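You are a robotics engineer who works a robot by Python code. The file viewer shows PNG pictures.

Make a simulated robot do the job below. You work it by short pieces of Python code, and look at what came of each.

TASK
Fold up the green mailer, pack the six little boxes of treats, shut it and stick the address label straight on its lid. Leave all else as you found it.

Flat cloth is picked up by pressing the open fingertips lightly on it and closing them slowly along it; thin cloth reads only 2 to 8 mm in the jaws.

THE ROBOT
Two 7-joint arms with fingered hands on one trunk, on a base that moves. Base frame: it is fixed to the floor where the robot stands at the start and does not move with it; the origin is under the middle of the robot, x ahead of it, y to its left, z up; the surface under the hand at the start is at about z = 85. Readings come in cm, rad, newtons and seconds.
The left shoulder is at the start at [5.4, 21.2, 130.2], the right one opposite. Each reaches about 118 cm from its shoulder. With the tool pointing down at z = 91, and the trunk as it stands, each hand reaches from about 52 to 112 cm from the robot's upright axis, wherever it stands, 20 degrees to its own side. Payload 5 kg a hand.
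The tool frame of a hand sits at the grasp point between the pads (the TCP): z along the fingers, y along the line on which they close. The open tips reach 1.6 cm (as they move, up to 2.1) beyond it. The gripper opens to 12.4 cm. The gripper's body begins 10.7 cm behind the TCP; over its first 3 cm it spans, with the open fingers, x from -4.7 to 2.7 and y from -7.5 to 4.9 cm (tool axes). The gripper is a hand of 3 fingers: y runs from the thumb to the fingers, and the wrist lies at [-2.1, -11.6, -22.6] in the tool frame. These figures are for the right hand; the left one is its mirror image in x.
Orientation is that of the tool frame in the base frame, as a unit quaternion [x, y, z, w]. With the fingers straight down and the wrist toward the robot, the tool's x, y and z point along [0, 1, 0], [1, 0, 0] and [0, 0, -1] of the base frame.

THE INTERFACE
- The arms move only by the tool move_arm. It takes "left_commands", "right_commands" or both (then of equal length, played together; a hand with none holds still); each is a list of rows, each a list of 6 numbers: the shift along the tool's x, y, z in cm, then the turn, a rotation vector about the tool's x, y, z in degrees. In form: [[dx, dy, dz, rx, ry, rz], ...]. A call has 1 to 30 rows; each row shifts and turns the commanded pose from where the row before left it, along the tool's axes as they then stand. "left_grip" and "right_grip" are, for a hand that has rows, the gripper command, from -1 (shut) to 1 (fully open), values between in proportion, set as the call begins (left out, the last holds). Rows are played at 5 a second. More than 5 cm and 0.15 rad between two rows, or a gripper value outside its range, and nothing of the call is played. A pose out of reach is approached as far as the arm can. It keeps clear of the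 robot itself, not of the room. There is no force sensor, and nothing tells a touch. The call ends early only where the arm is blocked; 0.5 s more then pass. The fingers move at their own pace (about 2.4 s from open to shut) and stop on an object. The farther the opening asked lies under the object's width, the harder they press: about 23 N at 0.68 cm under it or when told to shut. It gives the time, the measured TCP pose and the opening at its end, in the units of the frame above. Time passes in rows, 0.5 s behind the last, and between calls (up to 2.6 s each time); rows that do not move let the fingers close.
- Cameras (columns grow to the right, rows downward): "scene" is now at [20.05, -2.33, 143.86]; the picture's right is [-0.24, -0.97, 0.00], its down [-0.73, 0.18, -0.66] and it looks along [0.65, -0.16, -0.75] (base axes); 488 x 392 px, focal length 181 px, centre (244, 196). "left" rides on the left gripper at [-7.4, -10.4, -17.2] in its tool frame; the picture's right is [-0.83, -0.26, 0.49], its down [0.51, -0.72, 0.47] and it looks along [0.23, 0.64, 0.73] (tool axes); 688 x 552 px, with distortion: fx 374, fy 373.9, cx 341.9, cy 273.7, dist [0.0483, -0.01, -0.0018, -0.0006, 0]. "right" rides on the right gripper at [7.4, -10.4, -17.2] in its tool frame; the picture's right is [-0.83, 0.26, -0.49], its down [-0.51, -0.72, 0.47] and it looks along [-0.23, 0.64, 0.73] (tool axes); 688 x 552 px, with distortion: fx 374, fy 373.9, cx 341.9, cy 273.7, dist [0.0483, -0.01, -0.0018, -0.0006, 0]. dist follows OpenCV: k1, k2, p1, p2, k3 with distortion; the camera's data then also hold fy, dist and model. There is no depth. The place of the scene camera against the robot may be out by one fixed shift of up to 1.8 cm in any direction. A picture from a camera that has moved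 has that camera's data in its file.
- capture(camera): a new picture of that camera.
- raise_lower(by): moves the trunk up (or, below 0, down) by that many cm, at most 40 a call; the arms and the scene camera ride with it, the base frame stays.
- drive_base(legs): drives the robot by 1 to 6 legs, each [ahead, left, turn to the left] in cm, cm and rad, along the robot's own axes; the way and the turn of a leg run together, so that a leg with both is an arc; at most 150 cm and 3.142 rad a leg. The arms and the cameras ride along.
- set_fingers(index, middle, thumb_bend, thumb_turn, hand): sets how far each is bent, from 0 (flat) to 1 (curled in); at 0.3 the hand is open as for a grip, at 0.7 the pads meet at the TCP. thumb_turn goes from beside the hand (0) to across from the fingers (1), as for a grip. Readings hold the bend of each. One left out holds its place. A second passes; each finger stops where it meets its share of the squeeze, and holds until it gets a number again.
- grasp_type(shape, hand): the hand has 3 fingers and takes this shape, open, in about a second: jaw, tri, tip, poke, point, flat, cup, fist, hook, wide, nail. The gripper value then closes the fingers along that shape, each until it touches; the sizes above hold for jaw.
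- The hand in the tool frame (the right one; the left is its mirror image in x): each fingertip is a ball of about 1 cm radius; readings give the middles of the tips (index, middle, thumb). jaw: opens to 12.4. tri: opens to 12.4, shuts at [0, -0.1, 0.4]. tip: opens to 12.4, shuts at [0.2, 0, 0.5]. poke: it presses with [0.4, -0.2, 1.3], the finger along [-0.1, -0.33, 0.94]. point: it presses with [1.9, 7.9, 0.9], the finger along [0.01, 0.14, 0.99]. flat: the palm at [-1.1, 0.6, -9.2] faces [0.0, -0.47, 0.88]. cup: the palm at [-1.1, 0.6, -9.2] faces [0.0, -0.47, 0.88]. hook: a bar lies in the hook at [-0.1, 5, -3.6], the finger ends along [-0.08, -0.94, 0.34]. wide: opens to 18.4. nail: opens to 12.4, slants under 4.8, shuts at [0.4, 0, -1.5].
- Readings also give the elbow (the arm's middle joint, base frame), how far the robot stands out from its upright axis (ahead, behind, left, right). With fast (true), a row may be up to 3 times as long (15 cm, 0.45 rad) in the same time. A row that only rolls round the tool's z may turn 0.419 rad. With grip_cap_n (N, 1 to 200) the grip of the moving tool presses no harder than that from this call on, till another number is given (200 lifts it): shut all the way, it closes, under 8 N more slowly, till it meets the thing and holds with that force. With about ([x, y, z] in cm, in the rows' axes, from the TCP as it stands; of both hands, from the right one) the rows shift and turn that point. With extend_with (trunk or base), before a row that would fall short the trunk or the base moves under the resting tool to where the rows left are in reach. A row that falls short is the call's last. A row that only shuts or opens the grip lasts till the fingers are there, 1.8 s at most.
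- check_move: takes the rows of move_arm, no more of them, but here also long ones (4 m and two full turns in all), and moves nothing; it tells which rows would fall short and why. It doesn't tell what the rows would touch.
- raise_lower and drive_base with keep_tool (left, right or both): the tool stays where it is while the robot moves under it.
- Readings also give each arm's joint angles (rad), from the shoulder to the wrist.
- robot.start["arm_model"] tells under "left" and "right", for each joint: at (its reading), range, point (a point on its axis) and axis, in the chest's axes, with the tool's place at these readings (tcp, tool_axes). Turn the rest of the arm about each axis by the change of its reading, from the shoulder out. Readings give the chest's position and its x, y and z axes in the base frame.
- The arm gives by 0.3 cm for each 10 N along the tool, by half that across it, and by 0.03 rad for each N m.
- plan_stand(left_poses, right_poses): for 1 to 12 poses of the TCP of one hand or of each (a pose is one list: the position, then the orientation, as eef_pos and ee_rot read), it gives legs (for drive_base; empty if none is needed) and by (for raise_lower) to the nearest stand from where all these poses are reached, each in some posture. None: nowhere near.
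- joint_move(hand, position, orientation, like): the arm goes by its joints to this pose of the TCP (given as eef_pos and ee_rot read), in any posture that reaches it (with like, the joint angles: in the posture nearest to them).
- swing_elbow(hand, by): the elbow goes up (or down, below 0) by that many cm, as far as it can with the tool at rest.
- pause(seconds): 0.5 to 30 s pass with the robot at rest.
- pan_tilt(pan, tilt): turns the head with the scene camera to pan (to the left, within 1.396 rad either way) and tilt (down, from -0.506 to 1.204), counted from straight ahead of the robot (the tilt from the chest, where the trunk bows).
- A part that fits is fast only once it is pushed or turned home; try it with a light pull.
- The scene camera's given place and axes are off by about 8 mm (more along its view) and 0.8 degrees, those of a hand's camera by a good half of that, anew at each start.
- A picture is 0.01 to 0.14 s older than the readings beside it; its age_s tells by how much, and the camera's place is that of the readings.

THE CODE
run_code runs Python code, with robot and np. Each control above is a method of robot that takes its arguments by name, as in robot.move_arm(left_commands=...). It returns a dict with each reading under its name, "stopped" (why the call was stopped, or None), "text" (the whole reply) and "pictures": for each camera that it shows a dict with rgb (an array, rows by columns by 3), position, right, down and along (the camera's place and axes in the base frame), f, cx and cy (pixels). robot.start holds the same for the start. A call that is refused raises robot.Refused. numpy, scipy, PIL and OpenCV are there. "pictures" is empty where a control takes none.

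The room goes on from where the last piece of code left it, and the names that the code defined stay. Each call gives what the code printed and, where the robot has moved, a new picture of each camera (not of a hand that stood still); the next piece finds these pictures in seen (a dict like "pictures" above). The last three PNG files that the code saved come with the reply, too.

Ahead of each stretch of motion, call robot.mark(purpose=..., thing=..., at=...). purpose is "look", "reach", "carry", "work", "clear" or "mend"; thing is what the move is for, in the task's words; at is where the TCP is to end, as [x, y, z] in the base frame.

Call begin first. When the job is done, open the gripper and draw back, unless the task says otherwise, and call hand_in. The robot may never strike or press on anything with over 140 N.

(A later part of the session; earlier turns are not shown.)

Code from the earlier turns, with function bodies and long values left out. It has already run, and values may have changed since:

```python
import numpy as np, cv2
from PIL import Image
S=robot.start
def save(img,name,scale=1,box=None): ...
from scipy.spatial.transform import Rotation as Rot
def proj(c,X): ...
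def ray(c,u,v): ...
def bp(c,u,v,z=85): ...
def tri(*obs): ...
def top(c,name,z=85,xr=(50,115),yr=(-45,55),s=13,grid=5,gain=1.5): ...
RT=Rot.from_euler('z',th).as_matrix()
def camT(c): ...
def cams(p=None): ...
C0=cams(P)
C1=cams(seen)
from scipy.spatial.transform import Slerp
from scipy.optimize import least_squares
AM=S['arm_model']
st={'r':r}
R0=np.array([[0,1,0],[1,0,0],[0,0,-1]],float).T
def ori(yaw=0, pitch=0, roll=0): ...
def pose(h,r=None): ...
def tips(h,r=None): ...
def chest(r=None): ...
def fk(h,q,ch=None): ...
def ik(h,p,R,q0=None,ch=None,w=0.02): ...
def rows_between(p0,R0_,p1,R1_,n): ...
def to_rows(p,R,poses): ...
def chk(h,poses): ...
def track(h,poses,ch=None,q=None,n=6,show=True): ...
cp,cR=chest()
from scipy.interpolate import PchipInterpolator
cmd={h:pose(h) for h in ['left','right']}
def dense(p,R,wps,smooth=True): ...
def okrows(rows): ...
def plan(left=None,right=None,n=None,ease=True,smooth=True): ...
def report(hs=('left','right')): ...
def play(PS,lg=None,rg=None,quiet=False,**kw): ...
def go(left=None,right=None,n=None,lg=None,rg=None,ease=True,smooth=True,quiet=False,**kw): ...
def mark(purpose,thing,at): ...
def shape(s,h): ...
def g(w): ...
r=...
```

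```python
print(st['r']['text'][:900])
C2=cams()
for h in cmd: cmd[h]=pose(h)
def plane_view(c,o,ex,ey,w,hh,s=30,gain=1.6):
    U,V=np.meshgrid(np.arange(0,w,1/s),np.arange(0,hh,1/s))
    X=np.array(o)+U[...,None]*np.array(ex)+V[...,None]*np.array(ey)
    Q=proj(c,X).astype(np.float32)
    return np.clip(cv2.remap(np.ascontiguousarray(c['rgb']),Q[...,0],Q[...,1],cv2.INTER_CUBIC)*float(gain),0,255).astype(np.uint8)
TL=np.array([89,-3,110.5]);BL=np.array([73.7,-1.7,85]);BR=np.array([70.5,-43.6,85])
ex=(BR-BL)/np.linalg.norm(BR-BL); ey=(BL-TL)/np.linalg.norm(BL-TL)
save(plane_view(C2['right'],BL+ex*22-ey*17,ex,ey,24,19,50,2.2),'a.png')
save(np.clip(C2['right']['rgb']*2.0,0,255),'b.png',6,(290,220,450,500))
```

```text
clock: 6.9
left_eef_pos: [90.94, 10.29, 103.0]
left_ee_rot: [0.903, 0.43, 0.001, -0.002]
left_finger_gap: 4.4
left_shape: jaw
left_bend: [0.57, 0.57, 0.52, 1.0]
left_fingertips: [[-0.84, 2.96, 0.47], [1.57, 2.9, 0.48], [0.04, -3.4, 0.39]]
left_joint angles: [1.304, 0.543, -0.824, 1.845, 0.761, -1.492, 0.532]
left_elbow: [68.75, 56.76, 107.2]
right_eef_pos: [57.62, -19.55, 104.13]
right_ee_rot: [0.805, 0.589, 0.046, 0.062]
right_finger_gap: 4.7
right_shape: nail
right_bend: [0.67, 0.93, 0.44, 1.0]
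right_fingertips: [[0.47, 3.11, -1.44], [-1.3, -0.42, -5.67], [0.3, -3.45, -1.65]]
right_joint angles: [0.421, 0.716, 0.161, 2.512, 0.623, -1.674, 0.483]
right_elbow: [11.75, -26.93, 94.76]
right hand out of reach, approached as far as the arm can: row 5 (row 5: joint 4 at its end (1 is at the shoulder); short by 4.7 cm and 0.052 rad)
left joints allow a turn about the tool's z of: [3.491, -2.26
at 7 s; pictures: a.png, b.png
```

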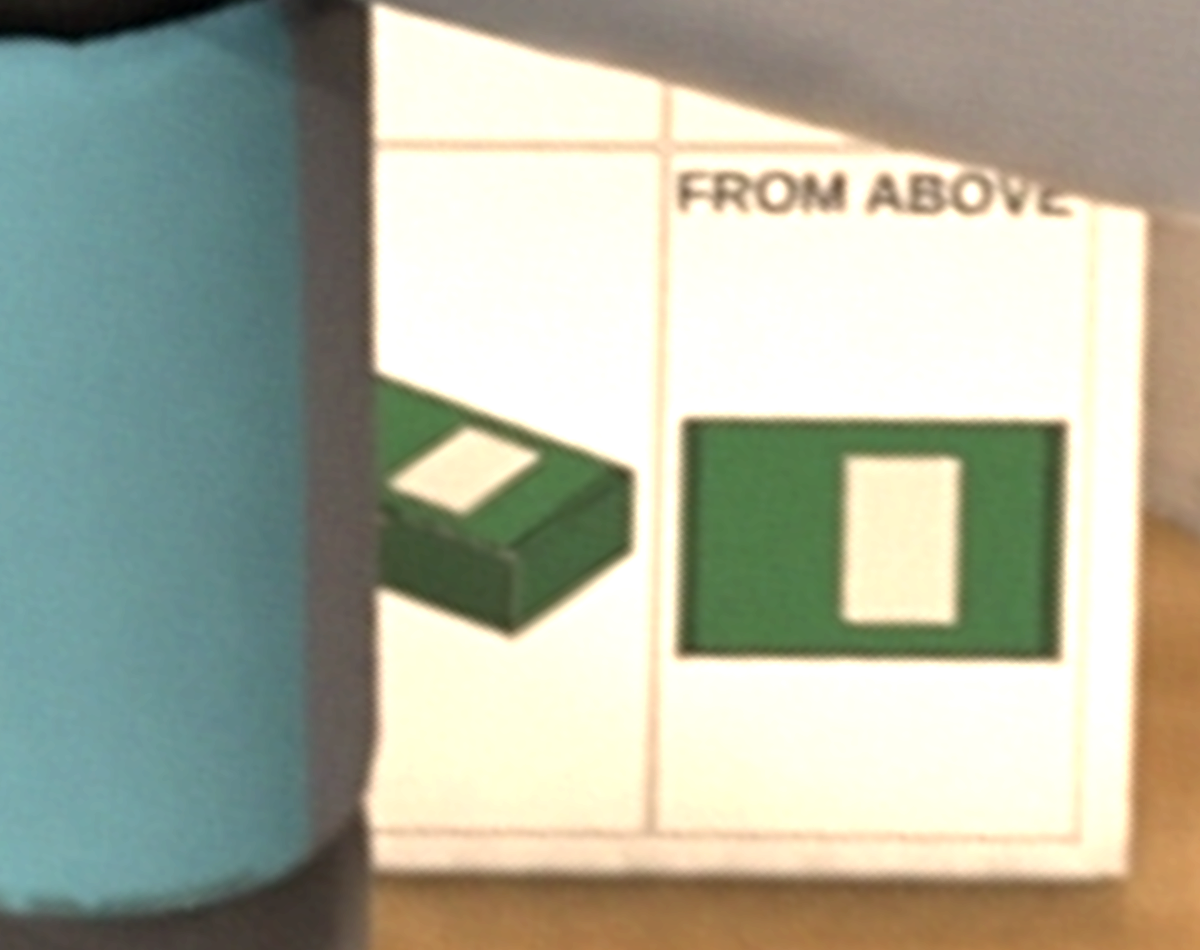

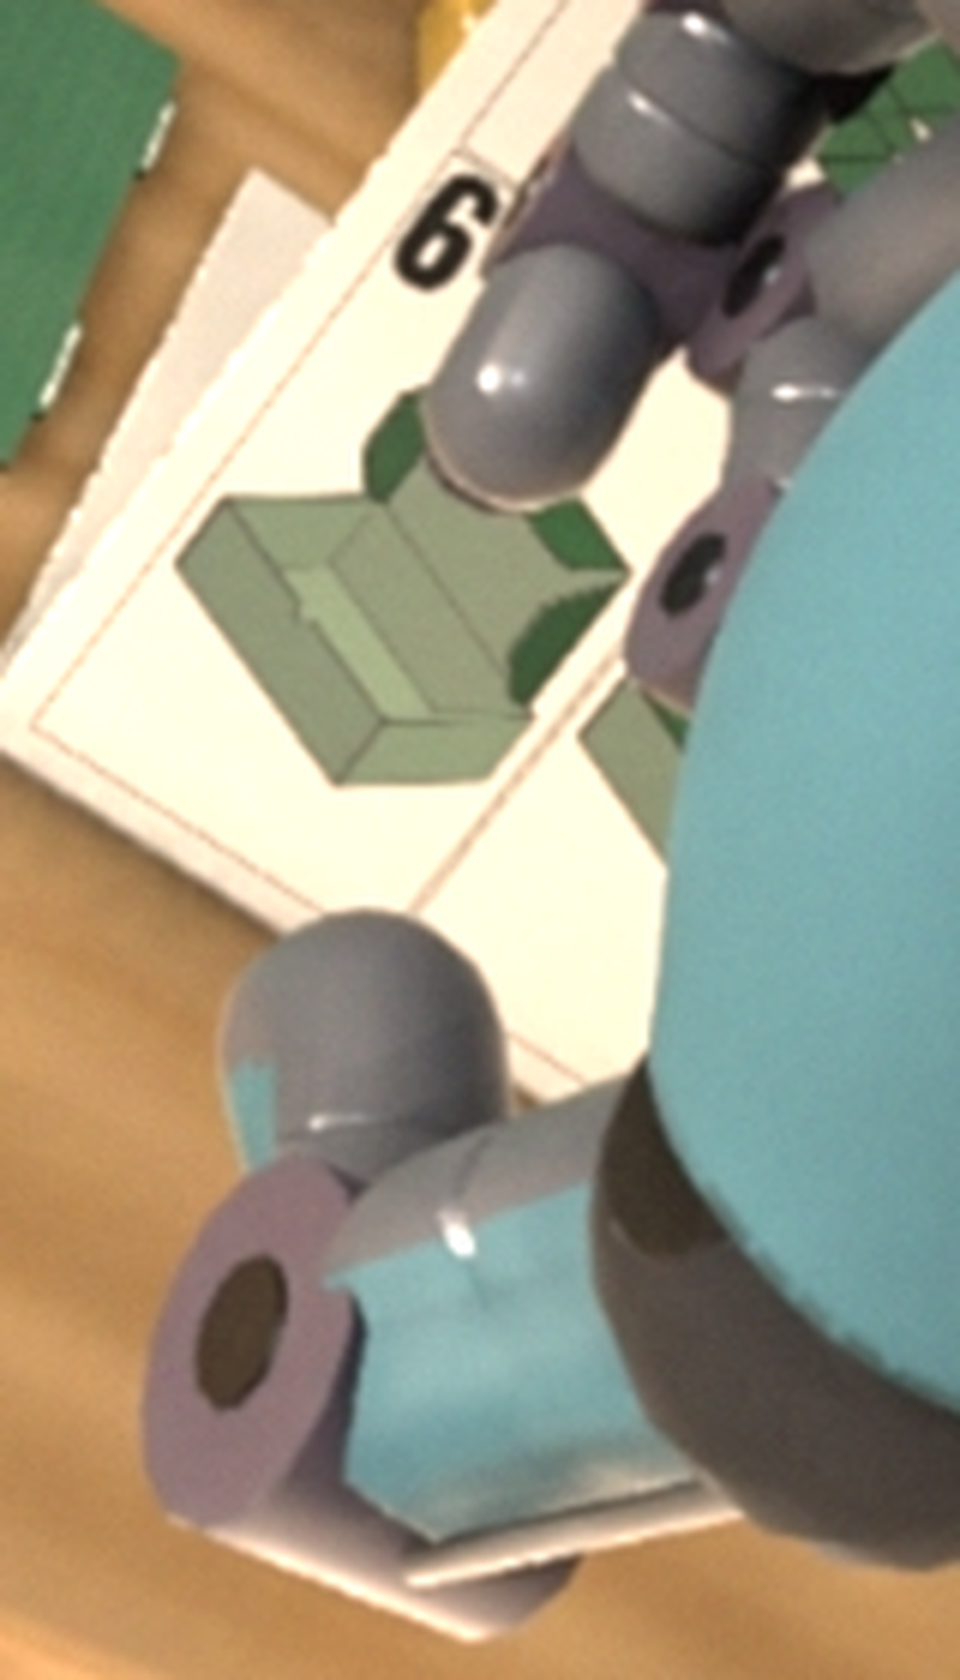

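```python
def camtool(c,h,r):
    p,R=pose(h,r); d=dict(c); d['position']=R.T@(c['position']-p)
    for k in ['right','down','along']: d[k]=R.T@c[k]
    return d
ct=camtool(C2['right'],'right',st['r']); print(ct['position'],ct['along'])
def bpx(c,u,v,x):
    d=ray(c,u,v); return c['position']+d*(x-c['position'][0])/d[0]
print('tips px',proj(ct,st['r']['right_fingertips']))
print('nail shape: thumb ball',bpx(ct,290+365/6,220+1050/6,0.3))
for x in [1.3,1.5,1.7]: print('hub',bpx(ct,330,442,x))
print('jaw tips px',proj(ct,S['right_fingertips']))
for x in [1.0,1.2,1.4]: print('jaw hub',bpx(ct,270+(1065-780)/6,405+300/6,x))
for x in [-0.2,0,0.2]: print('jaw nail mid',bpx(ct,270+(1008-780)/6,405+700/6,x))
print('nail ends',bpx(ct,270+(912-780)/6,405+680/6,0.65),bpx(ct,270+(1102-780)/6,405+712/6,-0.65))
# table height from slots, three left views and right views
obs={'slotNR':[(C0['left'],230+797/3,692/3),(C1['left'],597,257),(C2['left'],590,244.5),(C0['right'],410/5,171/5),(C1['right'],79,95.5),(C2['right'],177,207.5)]}
for k,o in obs.items(): print(k,tri(*o),[bp(*x,85.2) for x in o])
```

```text
[  7.61 -10.28 -17.2 ] [-0.23  0.64  0.73]
tips px [[370.38 296.92]
 [437.47 336.37]
 [345.77 404.34]]
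nail shape: thumb ball [ 0.3  -3.05 -1.92]
hub [ 1.3  -5.79 -3.28]
hub [ 1.5  -5.94 -3.72]
hub [ 1.7  -6.08 -4.16]
jaw tips px [[363.51 261.  ]
 [391.39 279.07]
 [307.43 498.47]]
jaw hub [ 1.   -5.98 -1.77]
jaw hub [ 1.2  -6.11 -2.23]
jaw hub [ 1.4  -6.24 -2.7 ]
jaw nail mid [-0.2  -7.97  0.02]
jaw nail mid [ 0.   -8.03 -0.42]
jaw nail mid [ 0.2  -8.09 -0.86]
nail ends [ 0.65 -8.12 -0.26] [-0.65 -7.9  -0.54]
slotNR (array([83.19, 16.72, 85.06]), [0.5443083229948897, 0.21979219639131223, 0.25558530494418374, 0.049424977672736986, 0.03896758950054293, 0.5001115088978354]) [array([82.61, 17.09, 85.2 ]), array([83.06, 16.99, 85.2 ]), array([83.29, 16.53, 85.2 ]), array([83.06, 16.61, 85.2 ]), array([83.11, 16.63, 85.2 ]), array([83.42, 16.3 , 85.2 ])]
at 7 s; pictures: none, as the robot has not moved
```

```python
def play(PS,lg=None,rg=None,quiet=False,check=True,**kw):
    N=len(next(iter(PS.values())))
    for i in range(0,N,30):
        a={h+'_commands':to_rows(*cmd[h],PS[h][i:i+30]) for h in PS}
        if check:
            t=robot.check_move(**a)['text']
            if 'every row is in reach' not in t: print('NOT PLAYED',t); raise RuntimeError('out of reach')
        if lg is not None: a['left_grip']=lg
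        if rg is not None: a['right_grip']=rg
        r=robot.move_arm(**a,**kw); st['r']=r
        for h in PS: cmd[h]=PS[h][i:i+30][-1]
        if r['stopped'] or 'out of reach' in r['text']:
            print('STOPPED:',r['stopped']); print([x for x in r['text'].split('\n') if 'reach' in x or 'block' in x])
            report(list(PS))
            for h in PS: cmd[h]=pose(h)
            raise RuntimeError('stopped')
    if not quiet: print('rows',N); report(list(PS))
    return r
def at(pt,R,off): return (np.array(pt,float)-R@np.array(off,float),R)
TH=np.array([0.3,-3.45,-1.65])
mark('reach','green mailer',[73.5,22.7,88])
r=go(left=[([89,36,93],ori(-42,0)),([90,36,87.2],ori(-45,0))],right=[([69,12,97],ori(0,15)),at([69.7,23,88],ori(0,22),TH)],n=12)
print(r['text'][-500:])
```

```text
rows 12
left p [89.98 36.01 87.08] dev [-0.02  0.01 -0.12] rot [-0.47  0.12  0.14] gap 3.0 jaw elbow [ 48.37  71.78 103.51] 
   tips [[91.14, 33.69, 86.67], [92.86, 35.39, 86.57], [88.15, 37.77, 86.74]] tool [[-0.83, 2.46, 0.43], [1.59, 2.48, 0.51], [-0.05, -2.54, 0.33]] 
   q [1.234, 0.473, -0.89, 1.461, 0.977, -1.112, -0.093]
right p [73.27 22.81 87.86] dev [-0.25  0.11  0.1 ] rot [-0.08 -0.12  0.18] gap 4.14 nail elbow [23.08 -4.41 85.45] 
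   tips [[75.6, 23.06, 90.29], [70.75, 21.51, 92.96], [69.77, 23.14, 88.32]] tool [[0.24, 3.07, -1.38], [-1.3, -0.42, -5.67], [0.34, -3.07, -1.74]] 
   q [0.503, 0.339, -0.501, 2.173, -0.209, -1.257, 0.635]
s: [0.503, 0.339, -0.501, 2.173, -0.209, -1.257, 0.635]
right_elbow: [20.67, -11.18, 85.45]
left joints allow a turn about the tool's z of: [2.094, -1.92]
right joints allow a turn about the tool's z of: [1.92, -5.061]
trunk travel left (down, up): [-49.0, 7.3]
robot x, y, heading: [16.7, 27.29, -0.299]
stands out: [89.2, 26.0, 50.2, 44.0]
chest position: [20.33, 25.93, 130.82]
chest axes: [[0.8922, -0.2739, -0.3591], [0.2935, 0.956, 0.0], [0.3433, -0.1054, 0.9333]]
head pan, tilt: [-0.002, 0.6]
at 10 s; pictures: scene, right, left
```

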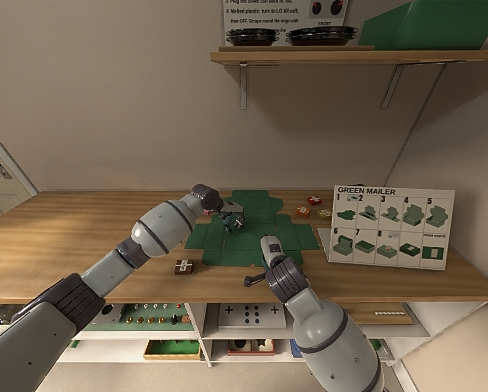

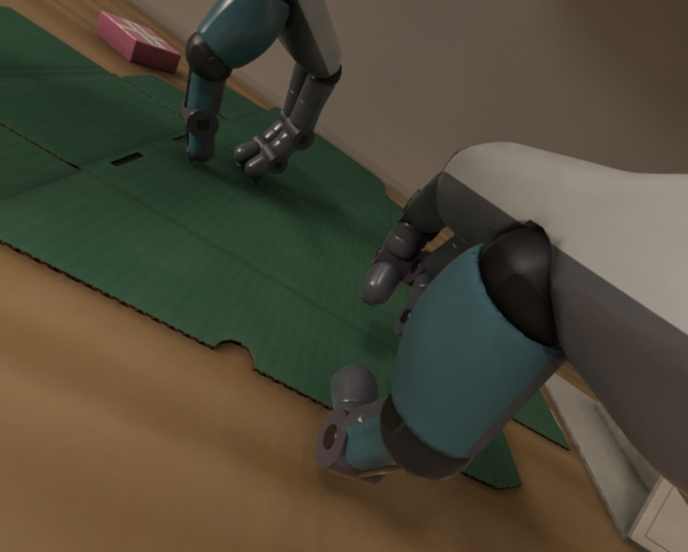

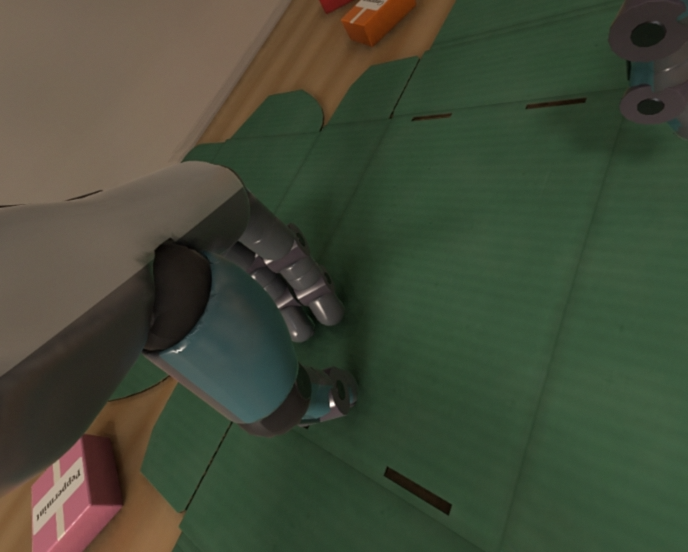

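```python
C3=cams()
def crop(c,name,box,s,gain=1.8): save(np.clip(c['rgb']*float(gain),0,255),name,s,box)
crop(C3['right'],'a.png',(90,0,350,200),5,2.2)
top(C3['right'],'b.png',z=85.2,xr=(62,100),yr=(5,55),s=25,grid=2,gain=2)
top(C3['left'],'c.png',z=85.2,xr=(72,110),yr=(5,55),s=25,grid=2,gain=2)
print(tri((C3['right'],126,159.5),(C3['left'],418,490.5),(C1['left'],387,360),(C0['left'],323.7,280)))
print(tri((C3['left'],556,103),(C1['left'],597,257),(C2['left'],590,244.5),(C2['right'],177,207.5)))
```

```text
(array([83.03, 40.62, 85.8 ]), [0.2160171442061763, 0.6431563589137897, 0.36250252547091816, 0.5738287520191655])
(array([83.28, 16.54, 85.18]), [0.16794811694351708, 0.4424474938679532, 0.027730947021034683, 0.28356042589279984])
at 10 s; pictures: a.png, b.png, c.png
```

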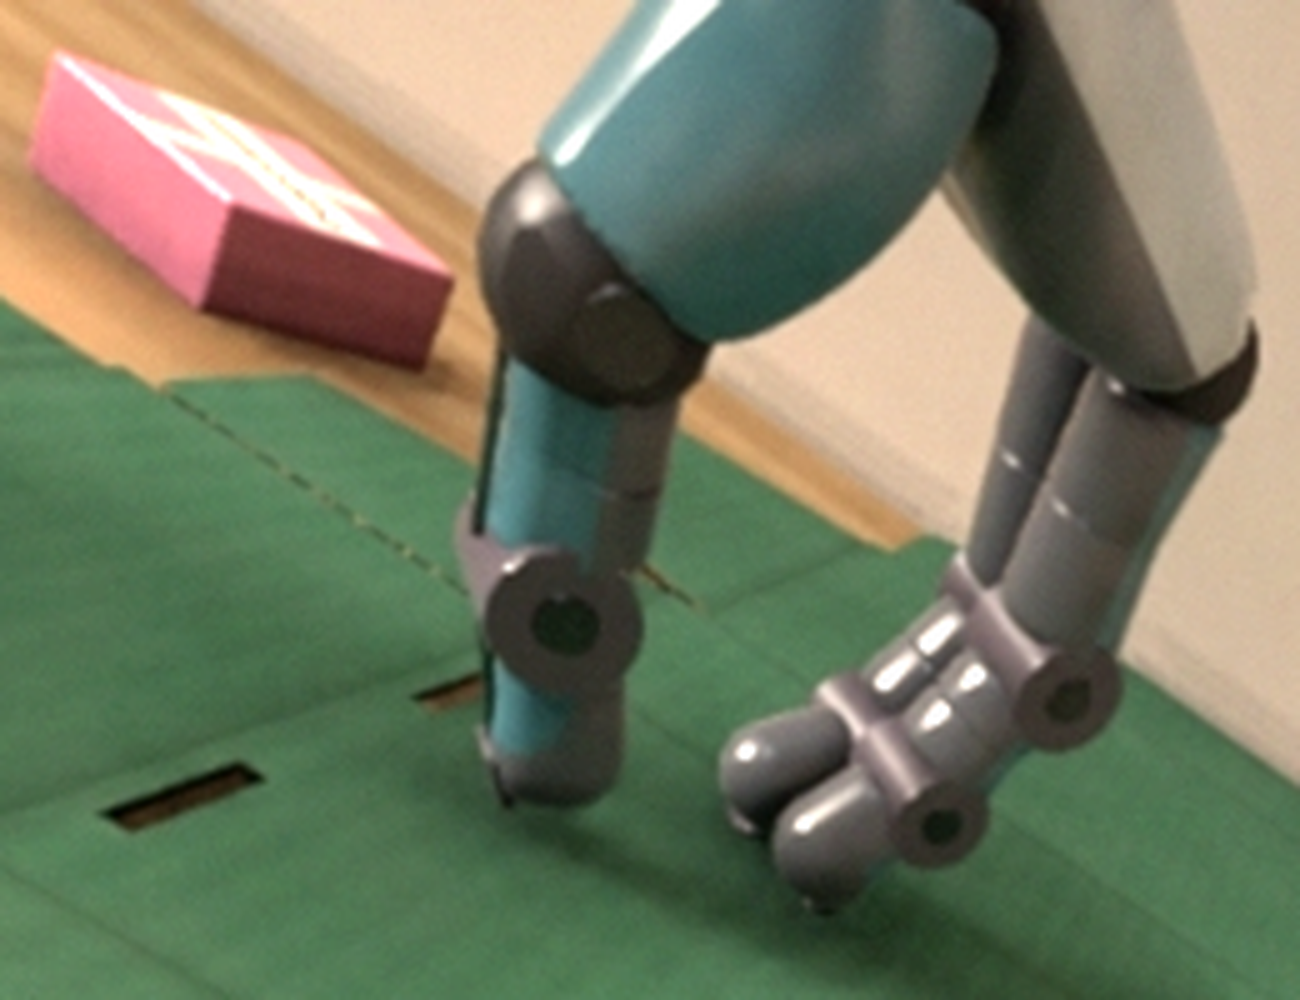

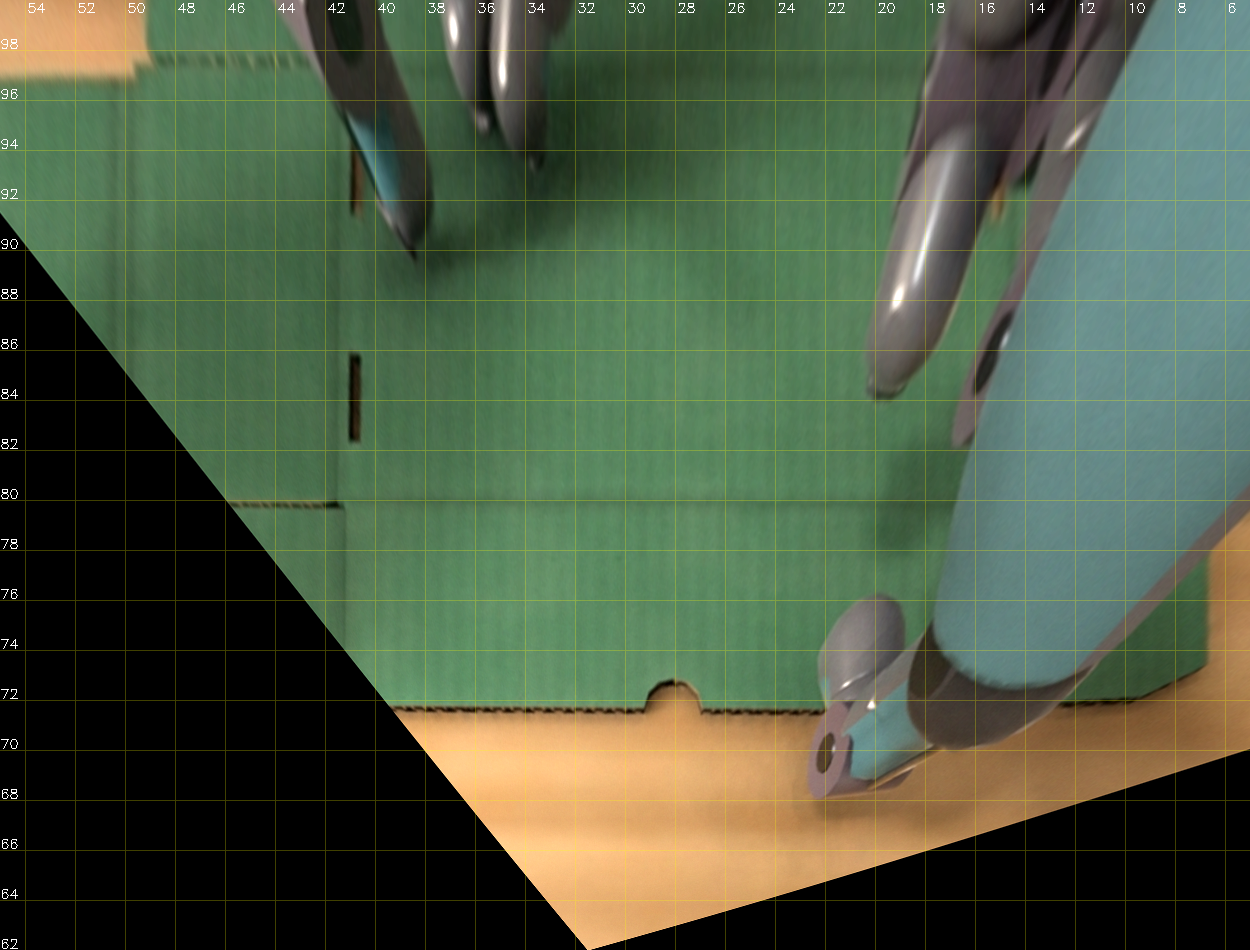

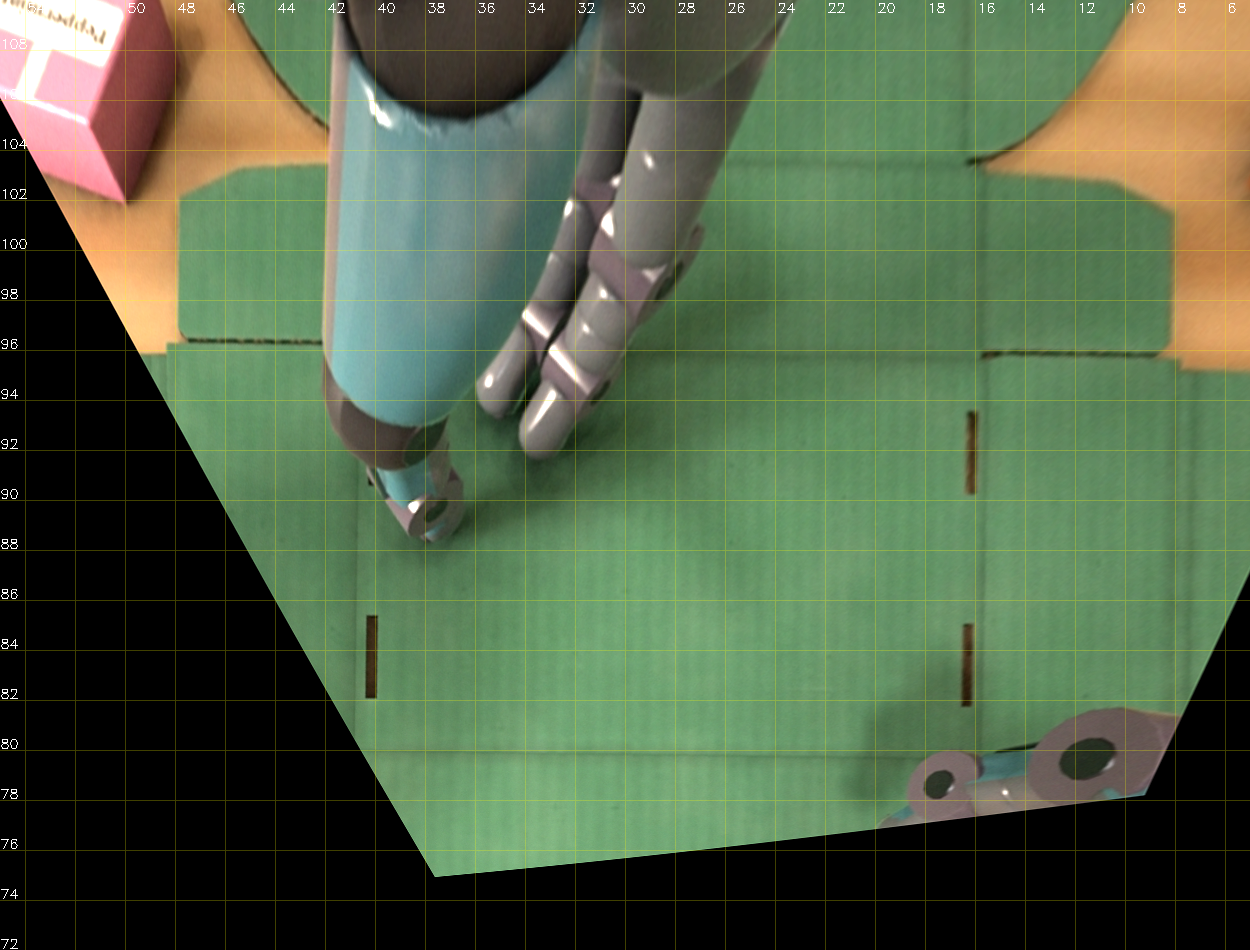

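```python
TH=np.array([0.34,-3.07,-1.74])
mark('work','green mailer',[73.5,22.7,86])
r=go(left=[([90,36,86.45],ori(-45,0))],right=[at([69.8,23,86.1],ori(0,22),TH)],n=3)
```

```text
rows 3
left p [89.77 35.78 87.  ] dev [-0.23 -0.22  0.55] rot [-0.37  0.17  0.14] gap 2.94 jaw elbow [ 47.97  71.58 103.3 ] 
   tips [[91.0, 33.47, 86.51], [92.65, 35.15, 86.49], [88.04, 37.48, 86.64]] tool [[-0.77, 2.5, 0.5], [1.59, 2.48, 0.51], [-0.01, -2.43, 0.35]] 
   q [1.232, 0.469, -0.89, 1.452, 0.977, -1.11, -0.096]
right p [72.96 22.74 86.12] dev [-0.34  0.08  0.48] rot [-0.05  0.31  0.12] gap 4.21 nail elbow [22.34 -5.01 85.06] 
   tips [[75.3, 22.98, 88.54], [70.48, 21.43, 91.23], [69.55, 23.05, 86.59]] tool [[0.24, 3.07, -1.38], [-1.3, -0.42, -5.67], [0.32, -2.99, -1.7]] 
   q [0.487, 0.347, -0.511, 2.149, -0.22, -1.225, 0.658]
at 11 s; pictures: scene, right
```

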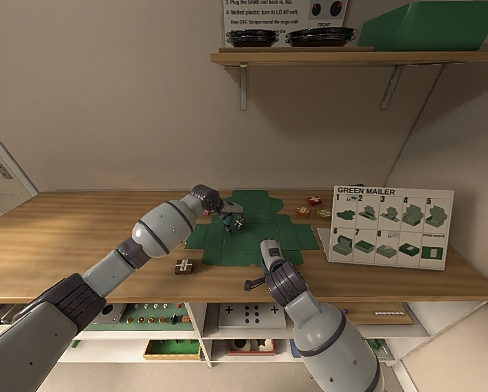

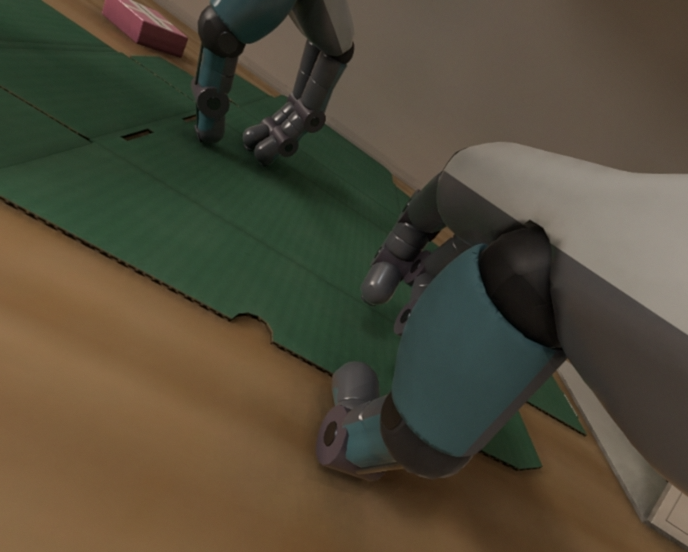

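```python
C4=cams(); r4=st['r']
views=[('left',C0['left']),('left',C1['left']),('left',C2['left']),('left',C3['left']),('right',C0['right']),('right',C1['right']),('right',C2['right']),('right',C3['right']),('right',C4['right']),('scene',C0['scene']),('scene',C1['scene']),('scene',C2['scene'])]
def green(c):
    a=cv2.GaussianBlur(c['rgb'].astype(np.float32),(0,0),0.7)
    return (a[...,1]-a[...,0])/(a[...,1]+a[...,0]+1), a
ims=[]
for k,c in views[:9]:
    ims.append(top(c,None,z=85.35,xr=(66,130),yr=(-4,62),s=7,grid=0,gain=1.8))
save(np.vstack([np.hstack(ims[i:i+3]) for i in (0,3,6)]),'a.png')
gm,a=green(C3['right']); print(gm[150,100],gm[450,100],a[150,100],a[450,100],gm[400,460],a[400,460])
```

```text
0.1688833 -0.1373382 [37.41 52.82 38.3 ] [123.    93.18  61.09] 0.1513694 [48.09 65.42 63.82]
at 11 s; pictures: a.png
```

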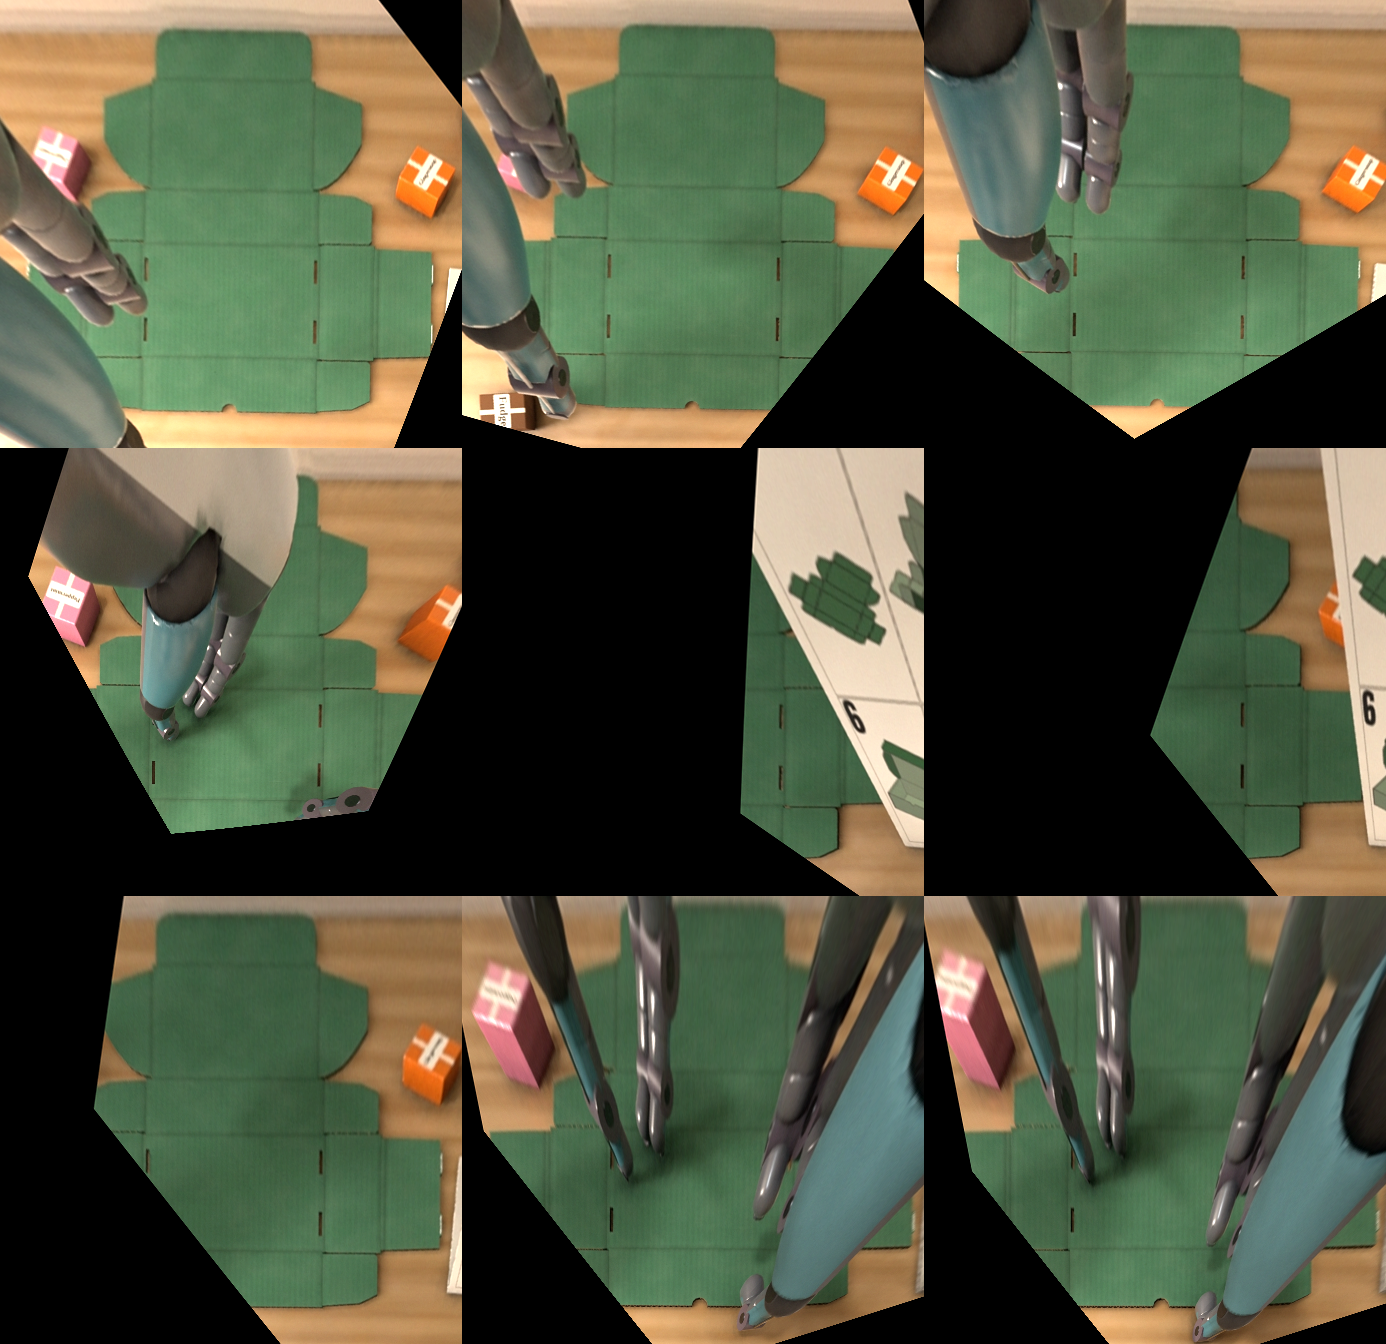

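```python
from scipy.ndimage import map_coordinates
def corr(c,x):
    # x: rotvec(3, rad), shift(3, cm) in camera axes
    B=np.array([c['right'],c['down'],c['along']]).T
    U,_,Vt=np.linalg.svd(B); B=U@Vt
    B2=B@Rot.from_rotvec(x[:3]).as_matrix(); d=dict(c)
    d['position']=c['position']+B@x[3:6]; d['right'],d['down'],d['along']=B2.T
    return d
names=['x','y','t','a1','b1','a2','b2','b3','b4','a4','su','sv','zt','f0','f1']
p0=np.array([87.7,28.9,np.radians(-0.9),16.0,20.2,7.75,28.7,18.6,11.15,15.6,4.3,12.15,85.25,31.6,29.0])
def segs(p):
    D=dict(zip(names,p)); out=[]
    for s in (1,-1):
        out+=[((-D['a1'],s*2),(-D['a1'],s*12),(-1,0)),((-14,s*D['b1']),(-9.5,s*D['b1']),(0,s)),((9.5,s*D['b1']),(13.5,s*D['b1']),(0,s)),
              ((-D['a2'],s*22),(-D['a2'],s*27.8),(-1,0)),((D['a2'],s*22),(D['a2'],s*27.8),(1,0)),((-1.8,s*D['b2']),(1.8,s*D['b2']),(0,s)),
              ((24,s*D['b3']),(27.5,s*D['b3']),(0,s)),((33,s*D['b4']),(36.5,s*D['b4']),(0,s)),((D['a4'],s*15),(D['a4'],s*17.3),(1,0)),
              ((D['f0']-0.4,s*13),(D['f1']+0.2,s*18),(0.93,s*0.37))]
    return out
def W(p,u,v,z):
    c,s=np.cos(p[2]),np.sin(p[2]); return np.stack([p[0]+c*u-s*v,p[1]+s*u+c*v,z+0*u],-1)
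def segpts(p,c,sg,t):
    a,b,nn=map(np.array,sg); uv=a+(b-a)*np.array(t)[:,None]
    mid=W(p,*uv.mean(0),85.3); nw=W(p,*(uv.mean(0)+nn),85.3)-mid
    z=p[12]+(0.03 if nw@(c['position']-mid)>0 else 0.16)
    return W(p,uv[:,0],uv[:,1],z),nw
G=[green(c) for k,c in views]
X={k:np.zeros(6) for k in ['left','right','scene']}; pv=np.zeros((len(views),6)); pb=p0.copy()
for it,rad in enumerate([14,7,4]):
    OB=[];SL=[]
    for vi,(k,c0) in enumerate(views):
        c=corr(c0,X[k]+pv[vi]); gm,a=G[vi]; H,Wd=gm.shape; rr=rad if k!='scene' else 3
        for si,sg in enumerate(segs(pb)):
            Xs,nw=segpts(pb,c,sg,[0,0.25,0.5,0.75,1]); U=proj(c,Xs); d=U[-1]-U[0]; d/=np.linalg.norm(d); nn=np.array([-d[1],d[0]])
            if (proj(c,Xs[2]+nw*0.2)-U[2])@nn<0: nn=-nn
            for u in U:
                if not(rr+3<u[0]<Wd-rr-3 and rr+3<u[1]<H-rr-3): continue
                s=np.arange(-rr,rr+.01,0.25); Q=u+s[:,None]*nn
                gr=map_coordinates(a[...,1]-a[...,0],[Q[:,1],Q[:,0]],order=1); pr=map_coordinates(gm,[Q[:,1],Q[:,0]],order=1)
                bl=map_coordinates(a[...,2]/(a[...,1]+1),[Q[:,1],Q[:,0]],order=1)
                if pr[0]>0.09 and pr[-1]<-0.09 and bl[0]<0.88 and 0.4<bl[-1]<0.8:
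                    j=np.where(gr<(gr[0]+gr[-1])/2)[0][0]
                    if pr[:max(j-10,1)].min()>0.03 and pr[min(j+10,len(s)-1):].max()<-0.05: OB.append((vi,si,Q[j]))
    def res(x):
        p=x[:15]; XX=dict(zip(['left','right','scene'],x[15:33].reshape(3,6))); PV=x[33:].reshape(-1,6); sg=segs(p); cs=[corr(c,XX[k]+PV[i]) for i,(k,c) in enumerate(views)]
        out=[];cache={}
        for vi,si,q in OB:
            if (vi,si) not in cache:
                U=proj(cs[vi],segpts(p,cs[vi],sg[si],[0,1])[0]); d=U[1]-U[0]; cache[vi,si]=(U[0],d/np.linalg.norm(d))
            u,d=cache[vi,si]; out.append((d[0]*(q-u)[1]-d[1]*(q-u)[0])/0.7)
        for k in XX: out+=list(XX[k]/np.r_[[0.006]*3,[0.35]*3]/(1.8 if k=='scene' else 1))
        out+=list((PV/np.r_[[0.0015]*3,[0.08]*3]).ravel()); out+=[(p[12]-85.25)/0.08,p[10]-4.3,p[11]-12.15]
        return np.array(out)
    s=least_squares(res,np.r_[pb,X['left'],X['right'],X['scene'],pv.ravel()],loss='soft_l1',f_scale=1.5,x_scale='jac',max_nfev=12)
    pb=s.x[:15]; X=dict(zip(['left','right','scene'],s.x[15:33].reshape(3,6))); pv=s.x[33:].reshape(-1,6)
    print(len(OB),np.bincount([o[0] for o in OB]),'rms',np.sqrt(np.mean(s.fun[:len(OB)]**2))*0.7)
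print(dict(zip(names,pb.round(3))),np.degrees(pb[2]))
for k in X: print(k,np.degrees(X[k][:3]),X[k][3:])
print(np.c_[np.degrees(pv[:,:3]),pv[:,3:]])
```

```text
502 [64 53 40 30  9 29 49 20 15 44 75 74] rms 0.5014223415900647
614 [77 57 44 33  9 33 60 35 33 75 80 78] rms 0.2342073254104794
642 [76 58 44 38  9 34 62 42 40 78 82 79] rms 0.21068543050856636
{'x': np.float64(86.883), 'y': np.float64(28.029), 't': np.float64(-0.012), 'a1': np.float64(15.943), 'b1': np.float64(20.254), 'a2': np.float64(7.755), 'b2': np.float64(28.949), 'b3': np.float64(18.589), 'b4': np.float64(11.247), 'a4': np.float64(15.502), 'su': np.float64(4.3), 'sv': np.float64(12.15), 'zt': np.float64(85.256), 'f0': np.float64(31.221), 'f1': np.float64(28.836)} -0.6907689092456084
left [-0.13  0.25 -0.2 ] [ 0.51 -0.1  -1.11]
right [-0.12  0.07  0.21] [-0.25  0.45  0.2 ]
scene [0.06 0.19 0.55] [ 0.22  0.14 -1.49]
[[ 0.05  0.03  0.04  0.03 -0.02 -0.  ]
 [-0.02  0.03 -0.06  0.04 -0.01  0.06]
 [-0.02 -0.04 -0.   -0.04  0.01 -0.03]
 [-0.01 -0.01  0.01 -0.01  0.01 -0.05]
 [ 0.05 -0.04  0.02 -0.02 -0.04 -0.03]
 [-0.11  0.02  0.02  0.01  0.02  0.02]
 [-0.01  0.   -0.04  0.03  0.04  0.01]
 [ 0.05  0.   -0.04 -0.04  0.03 -0.06]
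 [-0.01  0.01  0.05  0.01 -0.03  0.08]
 [ 0.02 -0.01 -0.   -0.   -0.01 -0.01]
 [-0.01  0.    0.    0.    0.   -0.  ]
 [-0.01  0.01  0.01  0.    0.01 -0.  ]]
at 11 s; pictures: none, as the robot has not moved
```

```python
def cams(p=None):
    p=p or seen
    return {k:corr(camT(v),X[k]) for k,v in p.items()}
def overlay(c,box,s,balls=(),lines=(),gain=1.8,name=None):
    im=Image.fromarray(np.clip(c['rgb']*float(gain),0,255).astype(np.uint8)).crop(box); im=np.array(im.resize((int(im.width*s),int(im.height*s)),Image.LANCZOS))
    f=lambda u:(u+0.5-np.array(box[:2]))*s
    for b in balls:
        b=np.array(b); d=b-c['position']; d/=np.linalg.norm(d); e1=np.cross(d,[0.1,0.2,1]); e1/=np.linalg.norm(e1); e2=np.cross(d,e1)
        t=np.linspace(0,2*np.pi,40)[:,None]; cv2.polylines(im,[f(proj(c,b+np.cos(t)*e1+np.sin(t)*e2)).astype(np.int32)],True,(255,0,0),1,cv2.LINE_AA)
    for ln in lines:
        ln=np.array(ln,float); q=np.vstack([np.linspace(ln[i],ln[i+1],12) for i in range(len(ln)-1)])
        cv2.polylines(im,[f(proj(c,q)).astype(np.int32)],False,(255,255,0),1,cv2.LINE_AA)
    if name: Image.fromarray(im).save(name)
    return im
cl=corr(C3['left'],X['left']); cr=corr(C4['right'],X['right']); cl0=corr(C0['left'],X['left'])
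a=overlay(cl,(240,270,400,440),4,tips('left',r4)+[0.1,0.1,0.08]); b=overlay(cr,(170,50,330,220),4,tips('left',r4))
c_=overlay(cr,(290,270,450,440),4,tips('right',r4)); d=overlay(cl0,(220,200,380,370),4,tips('left',S))
save(np.vstack([np.hstack([a,b]),np.hstack([c_,d])]),'a.png')
```

```text
at 11 s; pictures: a.png
```

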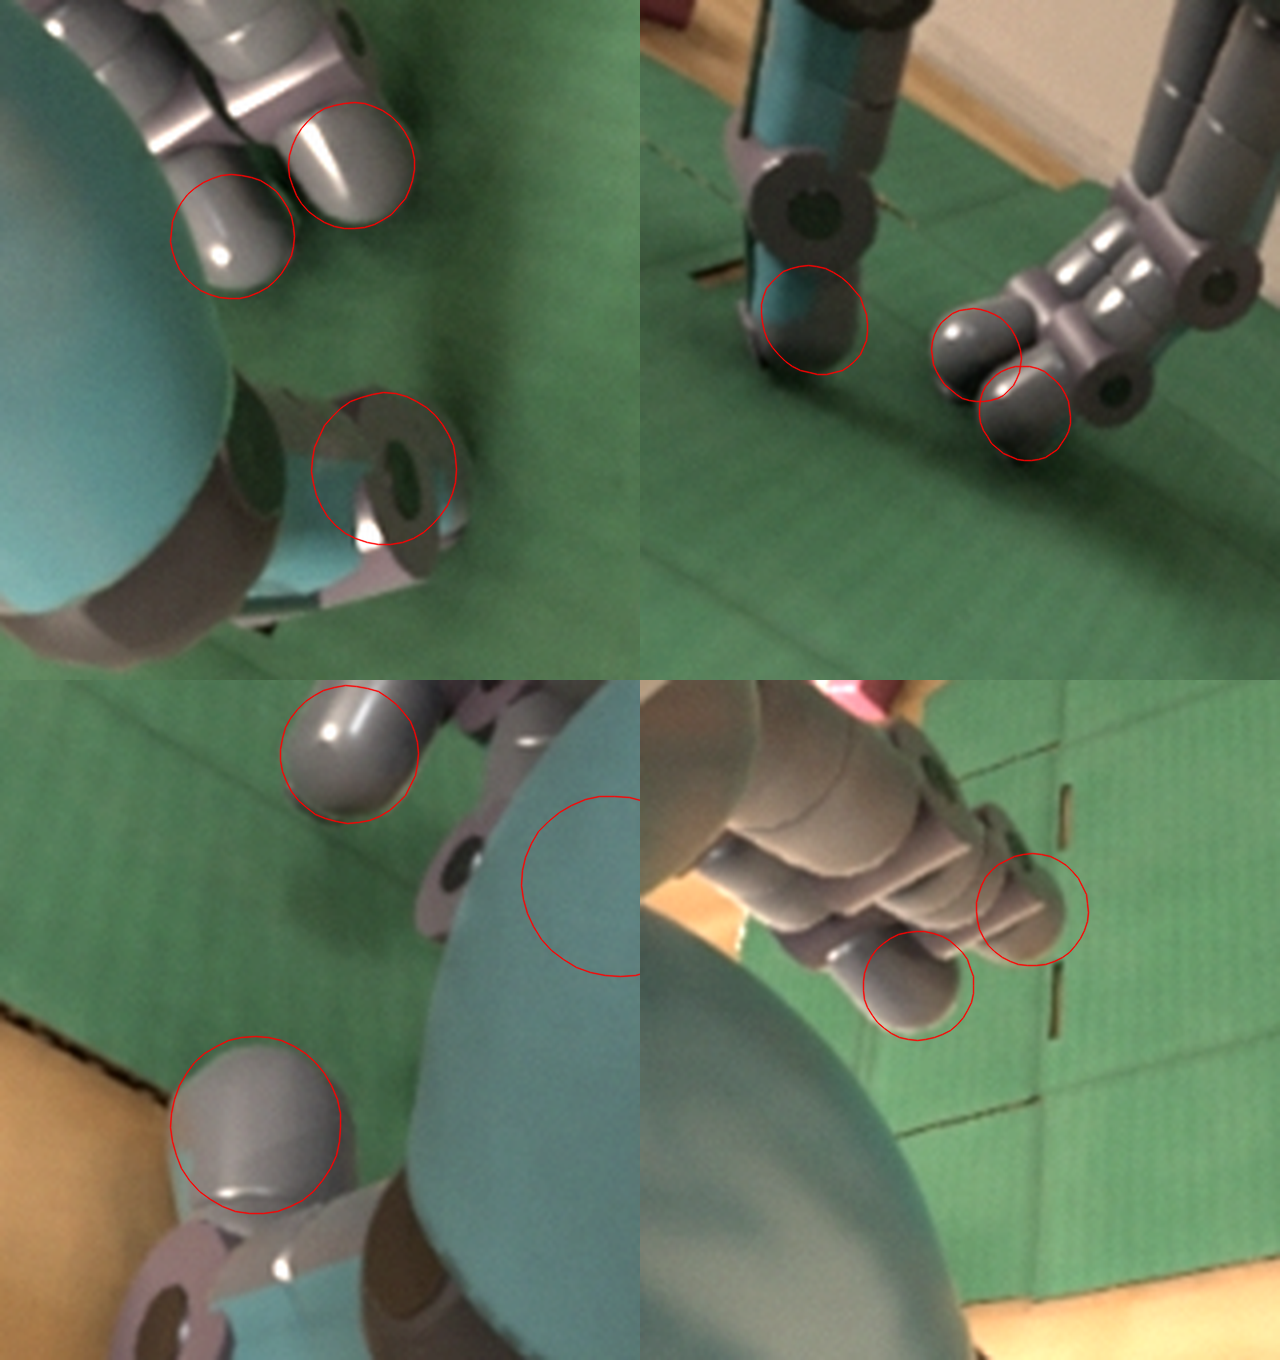

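```python
mark('work','green mailer front wall',[75,22.7,87.5])
Rf=ori(0,22)
r=go(left=[([90,36,86.7],ori(-45,0))],right=[at([70.2,23,86.38],Rf,TH),at([71.35,23,86.38],Rf,TH),at([71.55,23,87.0],Rf,TH),at([71.75,23,88.0],Rf,TH)],n=9,smooth=False,ease=False)
```

```text
rows 9
left p [89.85 35.84 86.97] dev [-0.15 -0.16  0.27] rot [-0.2  -0.12  0.03] gap 3.08 jaw elbow [ 47.74  71.75 103.55] 
   tips [[91.08, 33.52, 86.48], [92.73, 35.21, 86.47], [88.02, 37.62, 86.53]] tool [[-0.77, 2.5, 0.5], [1.59, 2.48, 0.51], [-0.03, -2.56, 0.43]] 
   q [1.234, 0.471, -0.892, 1.459, 0.97, -1.11, -0.093]
right p [75.15 22.72 87.59] dev [-0.1   0.06  0.05] rot [-0.23 -0.14  0.15] gap 4.22 nail elbow [24.29 -4.14 85.5 ] 
   tips [[77.47, 22.97, 90.02], [72.63, 21.43, 92.69], [71.54, 22.94, 87.89]] tool [[0.24, 3.07, -1.38], [-1.3, -0.42, -5.67], [0.23, -3.23, -1.64]] 
   q [0.532, 0.337, -0.501, 2.129, -0.194, -1.239, 0.637]
at 14 s; pictures: scene, right
```

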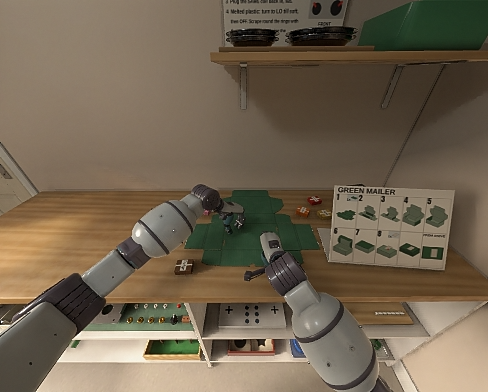

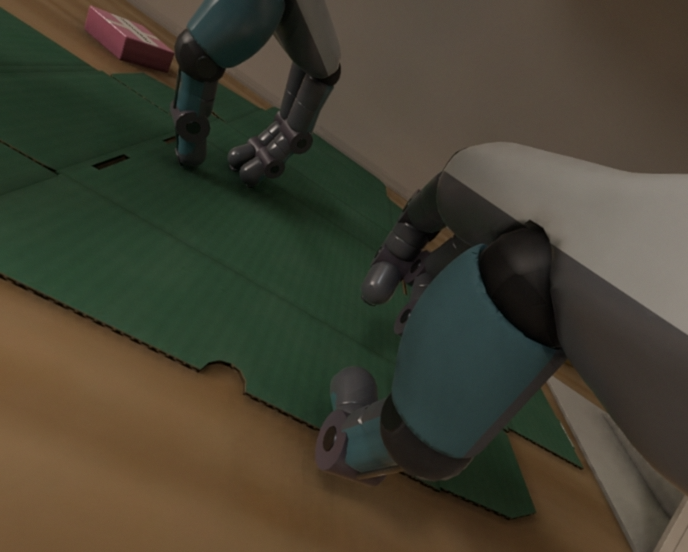

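```python
B=dict(x=86.88,y=28.03,t=-0.69,z=85.33,F=0,K=0,Lid=0,T=0,eFL=0,eFR=0,eKL=0,eKR=0,SL=0,SR=0,s1L=0,s2L=0,s1R=0,s2R=0,fL=0,fR=0)
HU,HV,HW=8.1,12.6,7.85
def Tm(p=(0,0,0),ax=None,a=0):
    M=np.eye(4); M[:3,3]=p
    if ax is not None: M[:3,:3]=Rot.from_rotvec(np.array(ax,float)*np.radians(a)).as_matrix()
    return M
def frames(B):
    M={}; M['base']=Tm((B['x'],B['y'],B['z']),(0,0,1),B['t'])
    M['F']=M['base']@Tm((-HU,0,0),(0,1,0),B['F']); M['K']=M['base']@Tm((HU,0,0),(0,1,0),-B['K'])
    M['Lid']=M['K']@Tm((7.85,0,0),(0,1,0),-B['Lid']); M['T']=M['Lid']@Tm((15.85,0,0),(0,1,0),-B['T'])
    for s,n in ((1,'L'),(-1,'R')):
        M['eF'+n]=M['F']@Tm((0,s*12.5,0),(1,0,0),s*B['eF'+n]); M['eK'+n]=M['K']@Tm((0,s*12.5,0),(1,0,0),s*B['eK'+n])
        M['S'+n]=M['base']@Tm((0,s*HV,0),(1,0,0),s*B['S'+n]); M['s1'+n]=M['S'+n]@Tm((0,s*7.9,0),(1,0,0),s*B['s1'+n]); M['s2'+n]=M['s1'+n]@Tm((0,s*0.7,0),(1,0,0),s*B['s2'+n])
        M['f'+n]=M['Lid']@Tm((0,s*11.75,0),(1,0,0),s*B['f'+n])
    return M
POLY={'base':[(-HU,-HV),(-HU,HV),(HU,HV),(HU,-HV)],'F':[(0,-12.5),(-7.84,-12.5),(-7.84,-1.1),(-6.8,0),(-7.84,1.1),(-7.84,12.5),(0,12.5)],'K':[(0,-12.5),(7.85,-12.5),(7.85,12.5),(0,12.5)],
 'Lid':[(0,-11.75),(15.85,-11.75),(15.85,11.75),(0,11.75)],'T':[(0,-11.25),(5.8,-11.25),(7.1,-9.9),(7.1,9.9),(5.8,11.25),(0,11.25)]}
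for s,n in ((1,'L'),(-1,'R')):
    e=[(0.3,0),(0.3,7.75),(6.3,7.75),(7.45,5.2),(7.55,0)]
    POLY['eF'+n]=[(-a,s*b) for a,b in e]; POLY['eK'+n]=[(a,s*b) for a,b in e]
    POLY['S'+n]=[(-8.2,0),(-8.2,s*7.9),(8.2,s*7.9),(8.2,0)]; POLY['s1'+n]=[(-7.75,0),(-7.75,s*.7),(7.75,s*.7),(7.75,0)]; POLY['s2'+n]=[(-7.75,0),(-7.75,s*7.75),(7.75,s*7.75),(7.75,0)]
    POLY['f'+n]=[(a,s*b) for a,b in [(0.2,0),(0.9,1.8),(2.3,3.6),(4.3,5.3),(6.9,6.84),(12.8,6.84),(15.3,0)]]
def pt(B,k,u,v,w=0): return (frames(B)[k]@[u,v,w,1])[:3]
def blines(B,keys=None):
    M=frames(B); return [np.array([(M[k]@[u,v,0,1])[:3] for u,v in POLY[k]+POLY[k][:1]]) for k in (keys or POLY)]
def show(c,B,name=None,s=2,box=None,keys=None,gain=1.8,balls=()):
    H,Wd=c['rgb'].shape[:2]; return overlay(c,box or (0,0,Wd,H),s,balls,blines(B,keys),gain,name)
C=cams(); show(C['right'],B,'a.png',balls=tips('right')[[2]])
show(corr(C2['right'],X['right']),B,'b.png',3.5,(0,0,380,330))
```

```text
at 14 s; pictures: a.png, b.png
```

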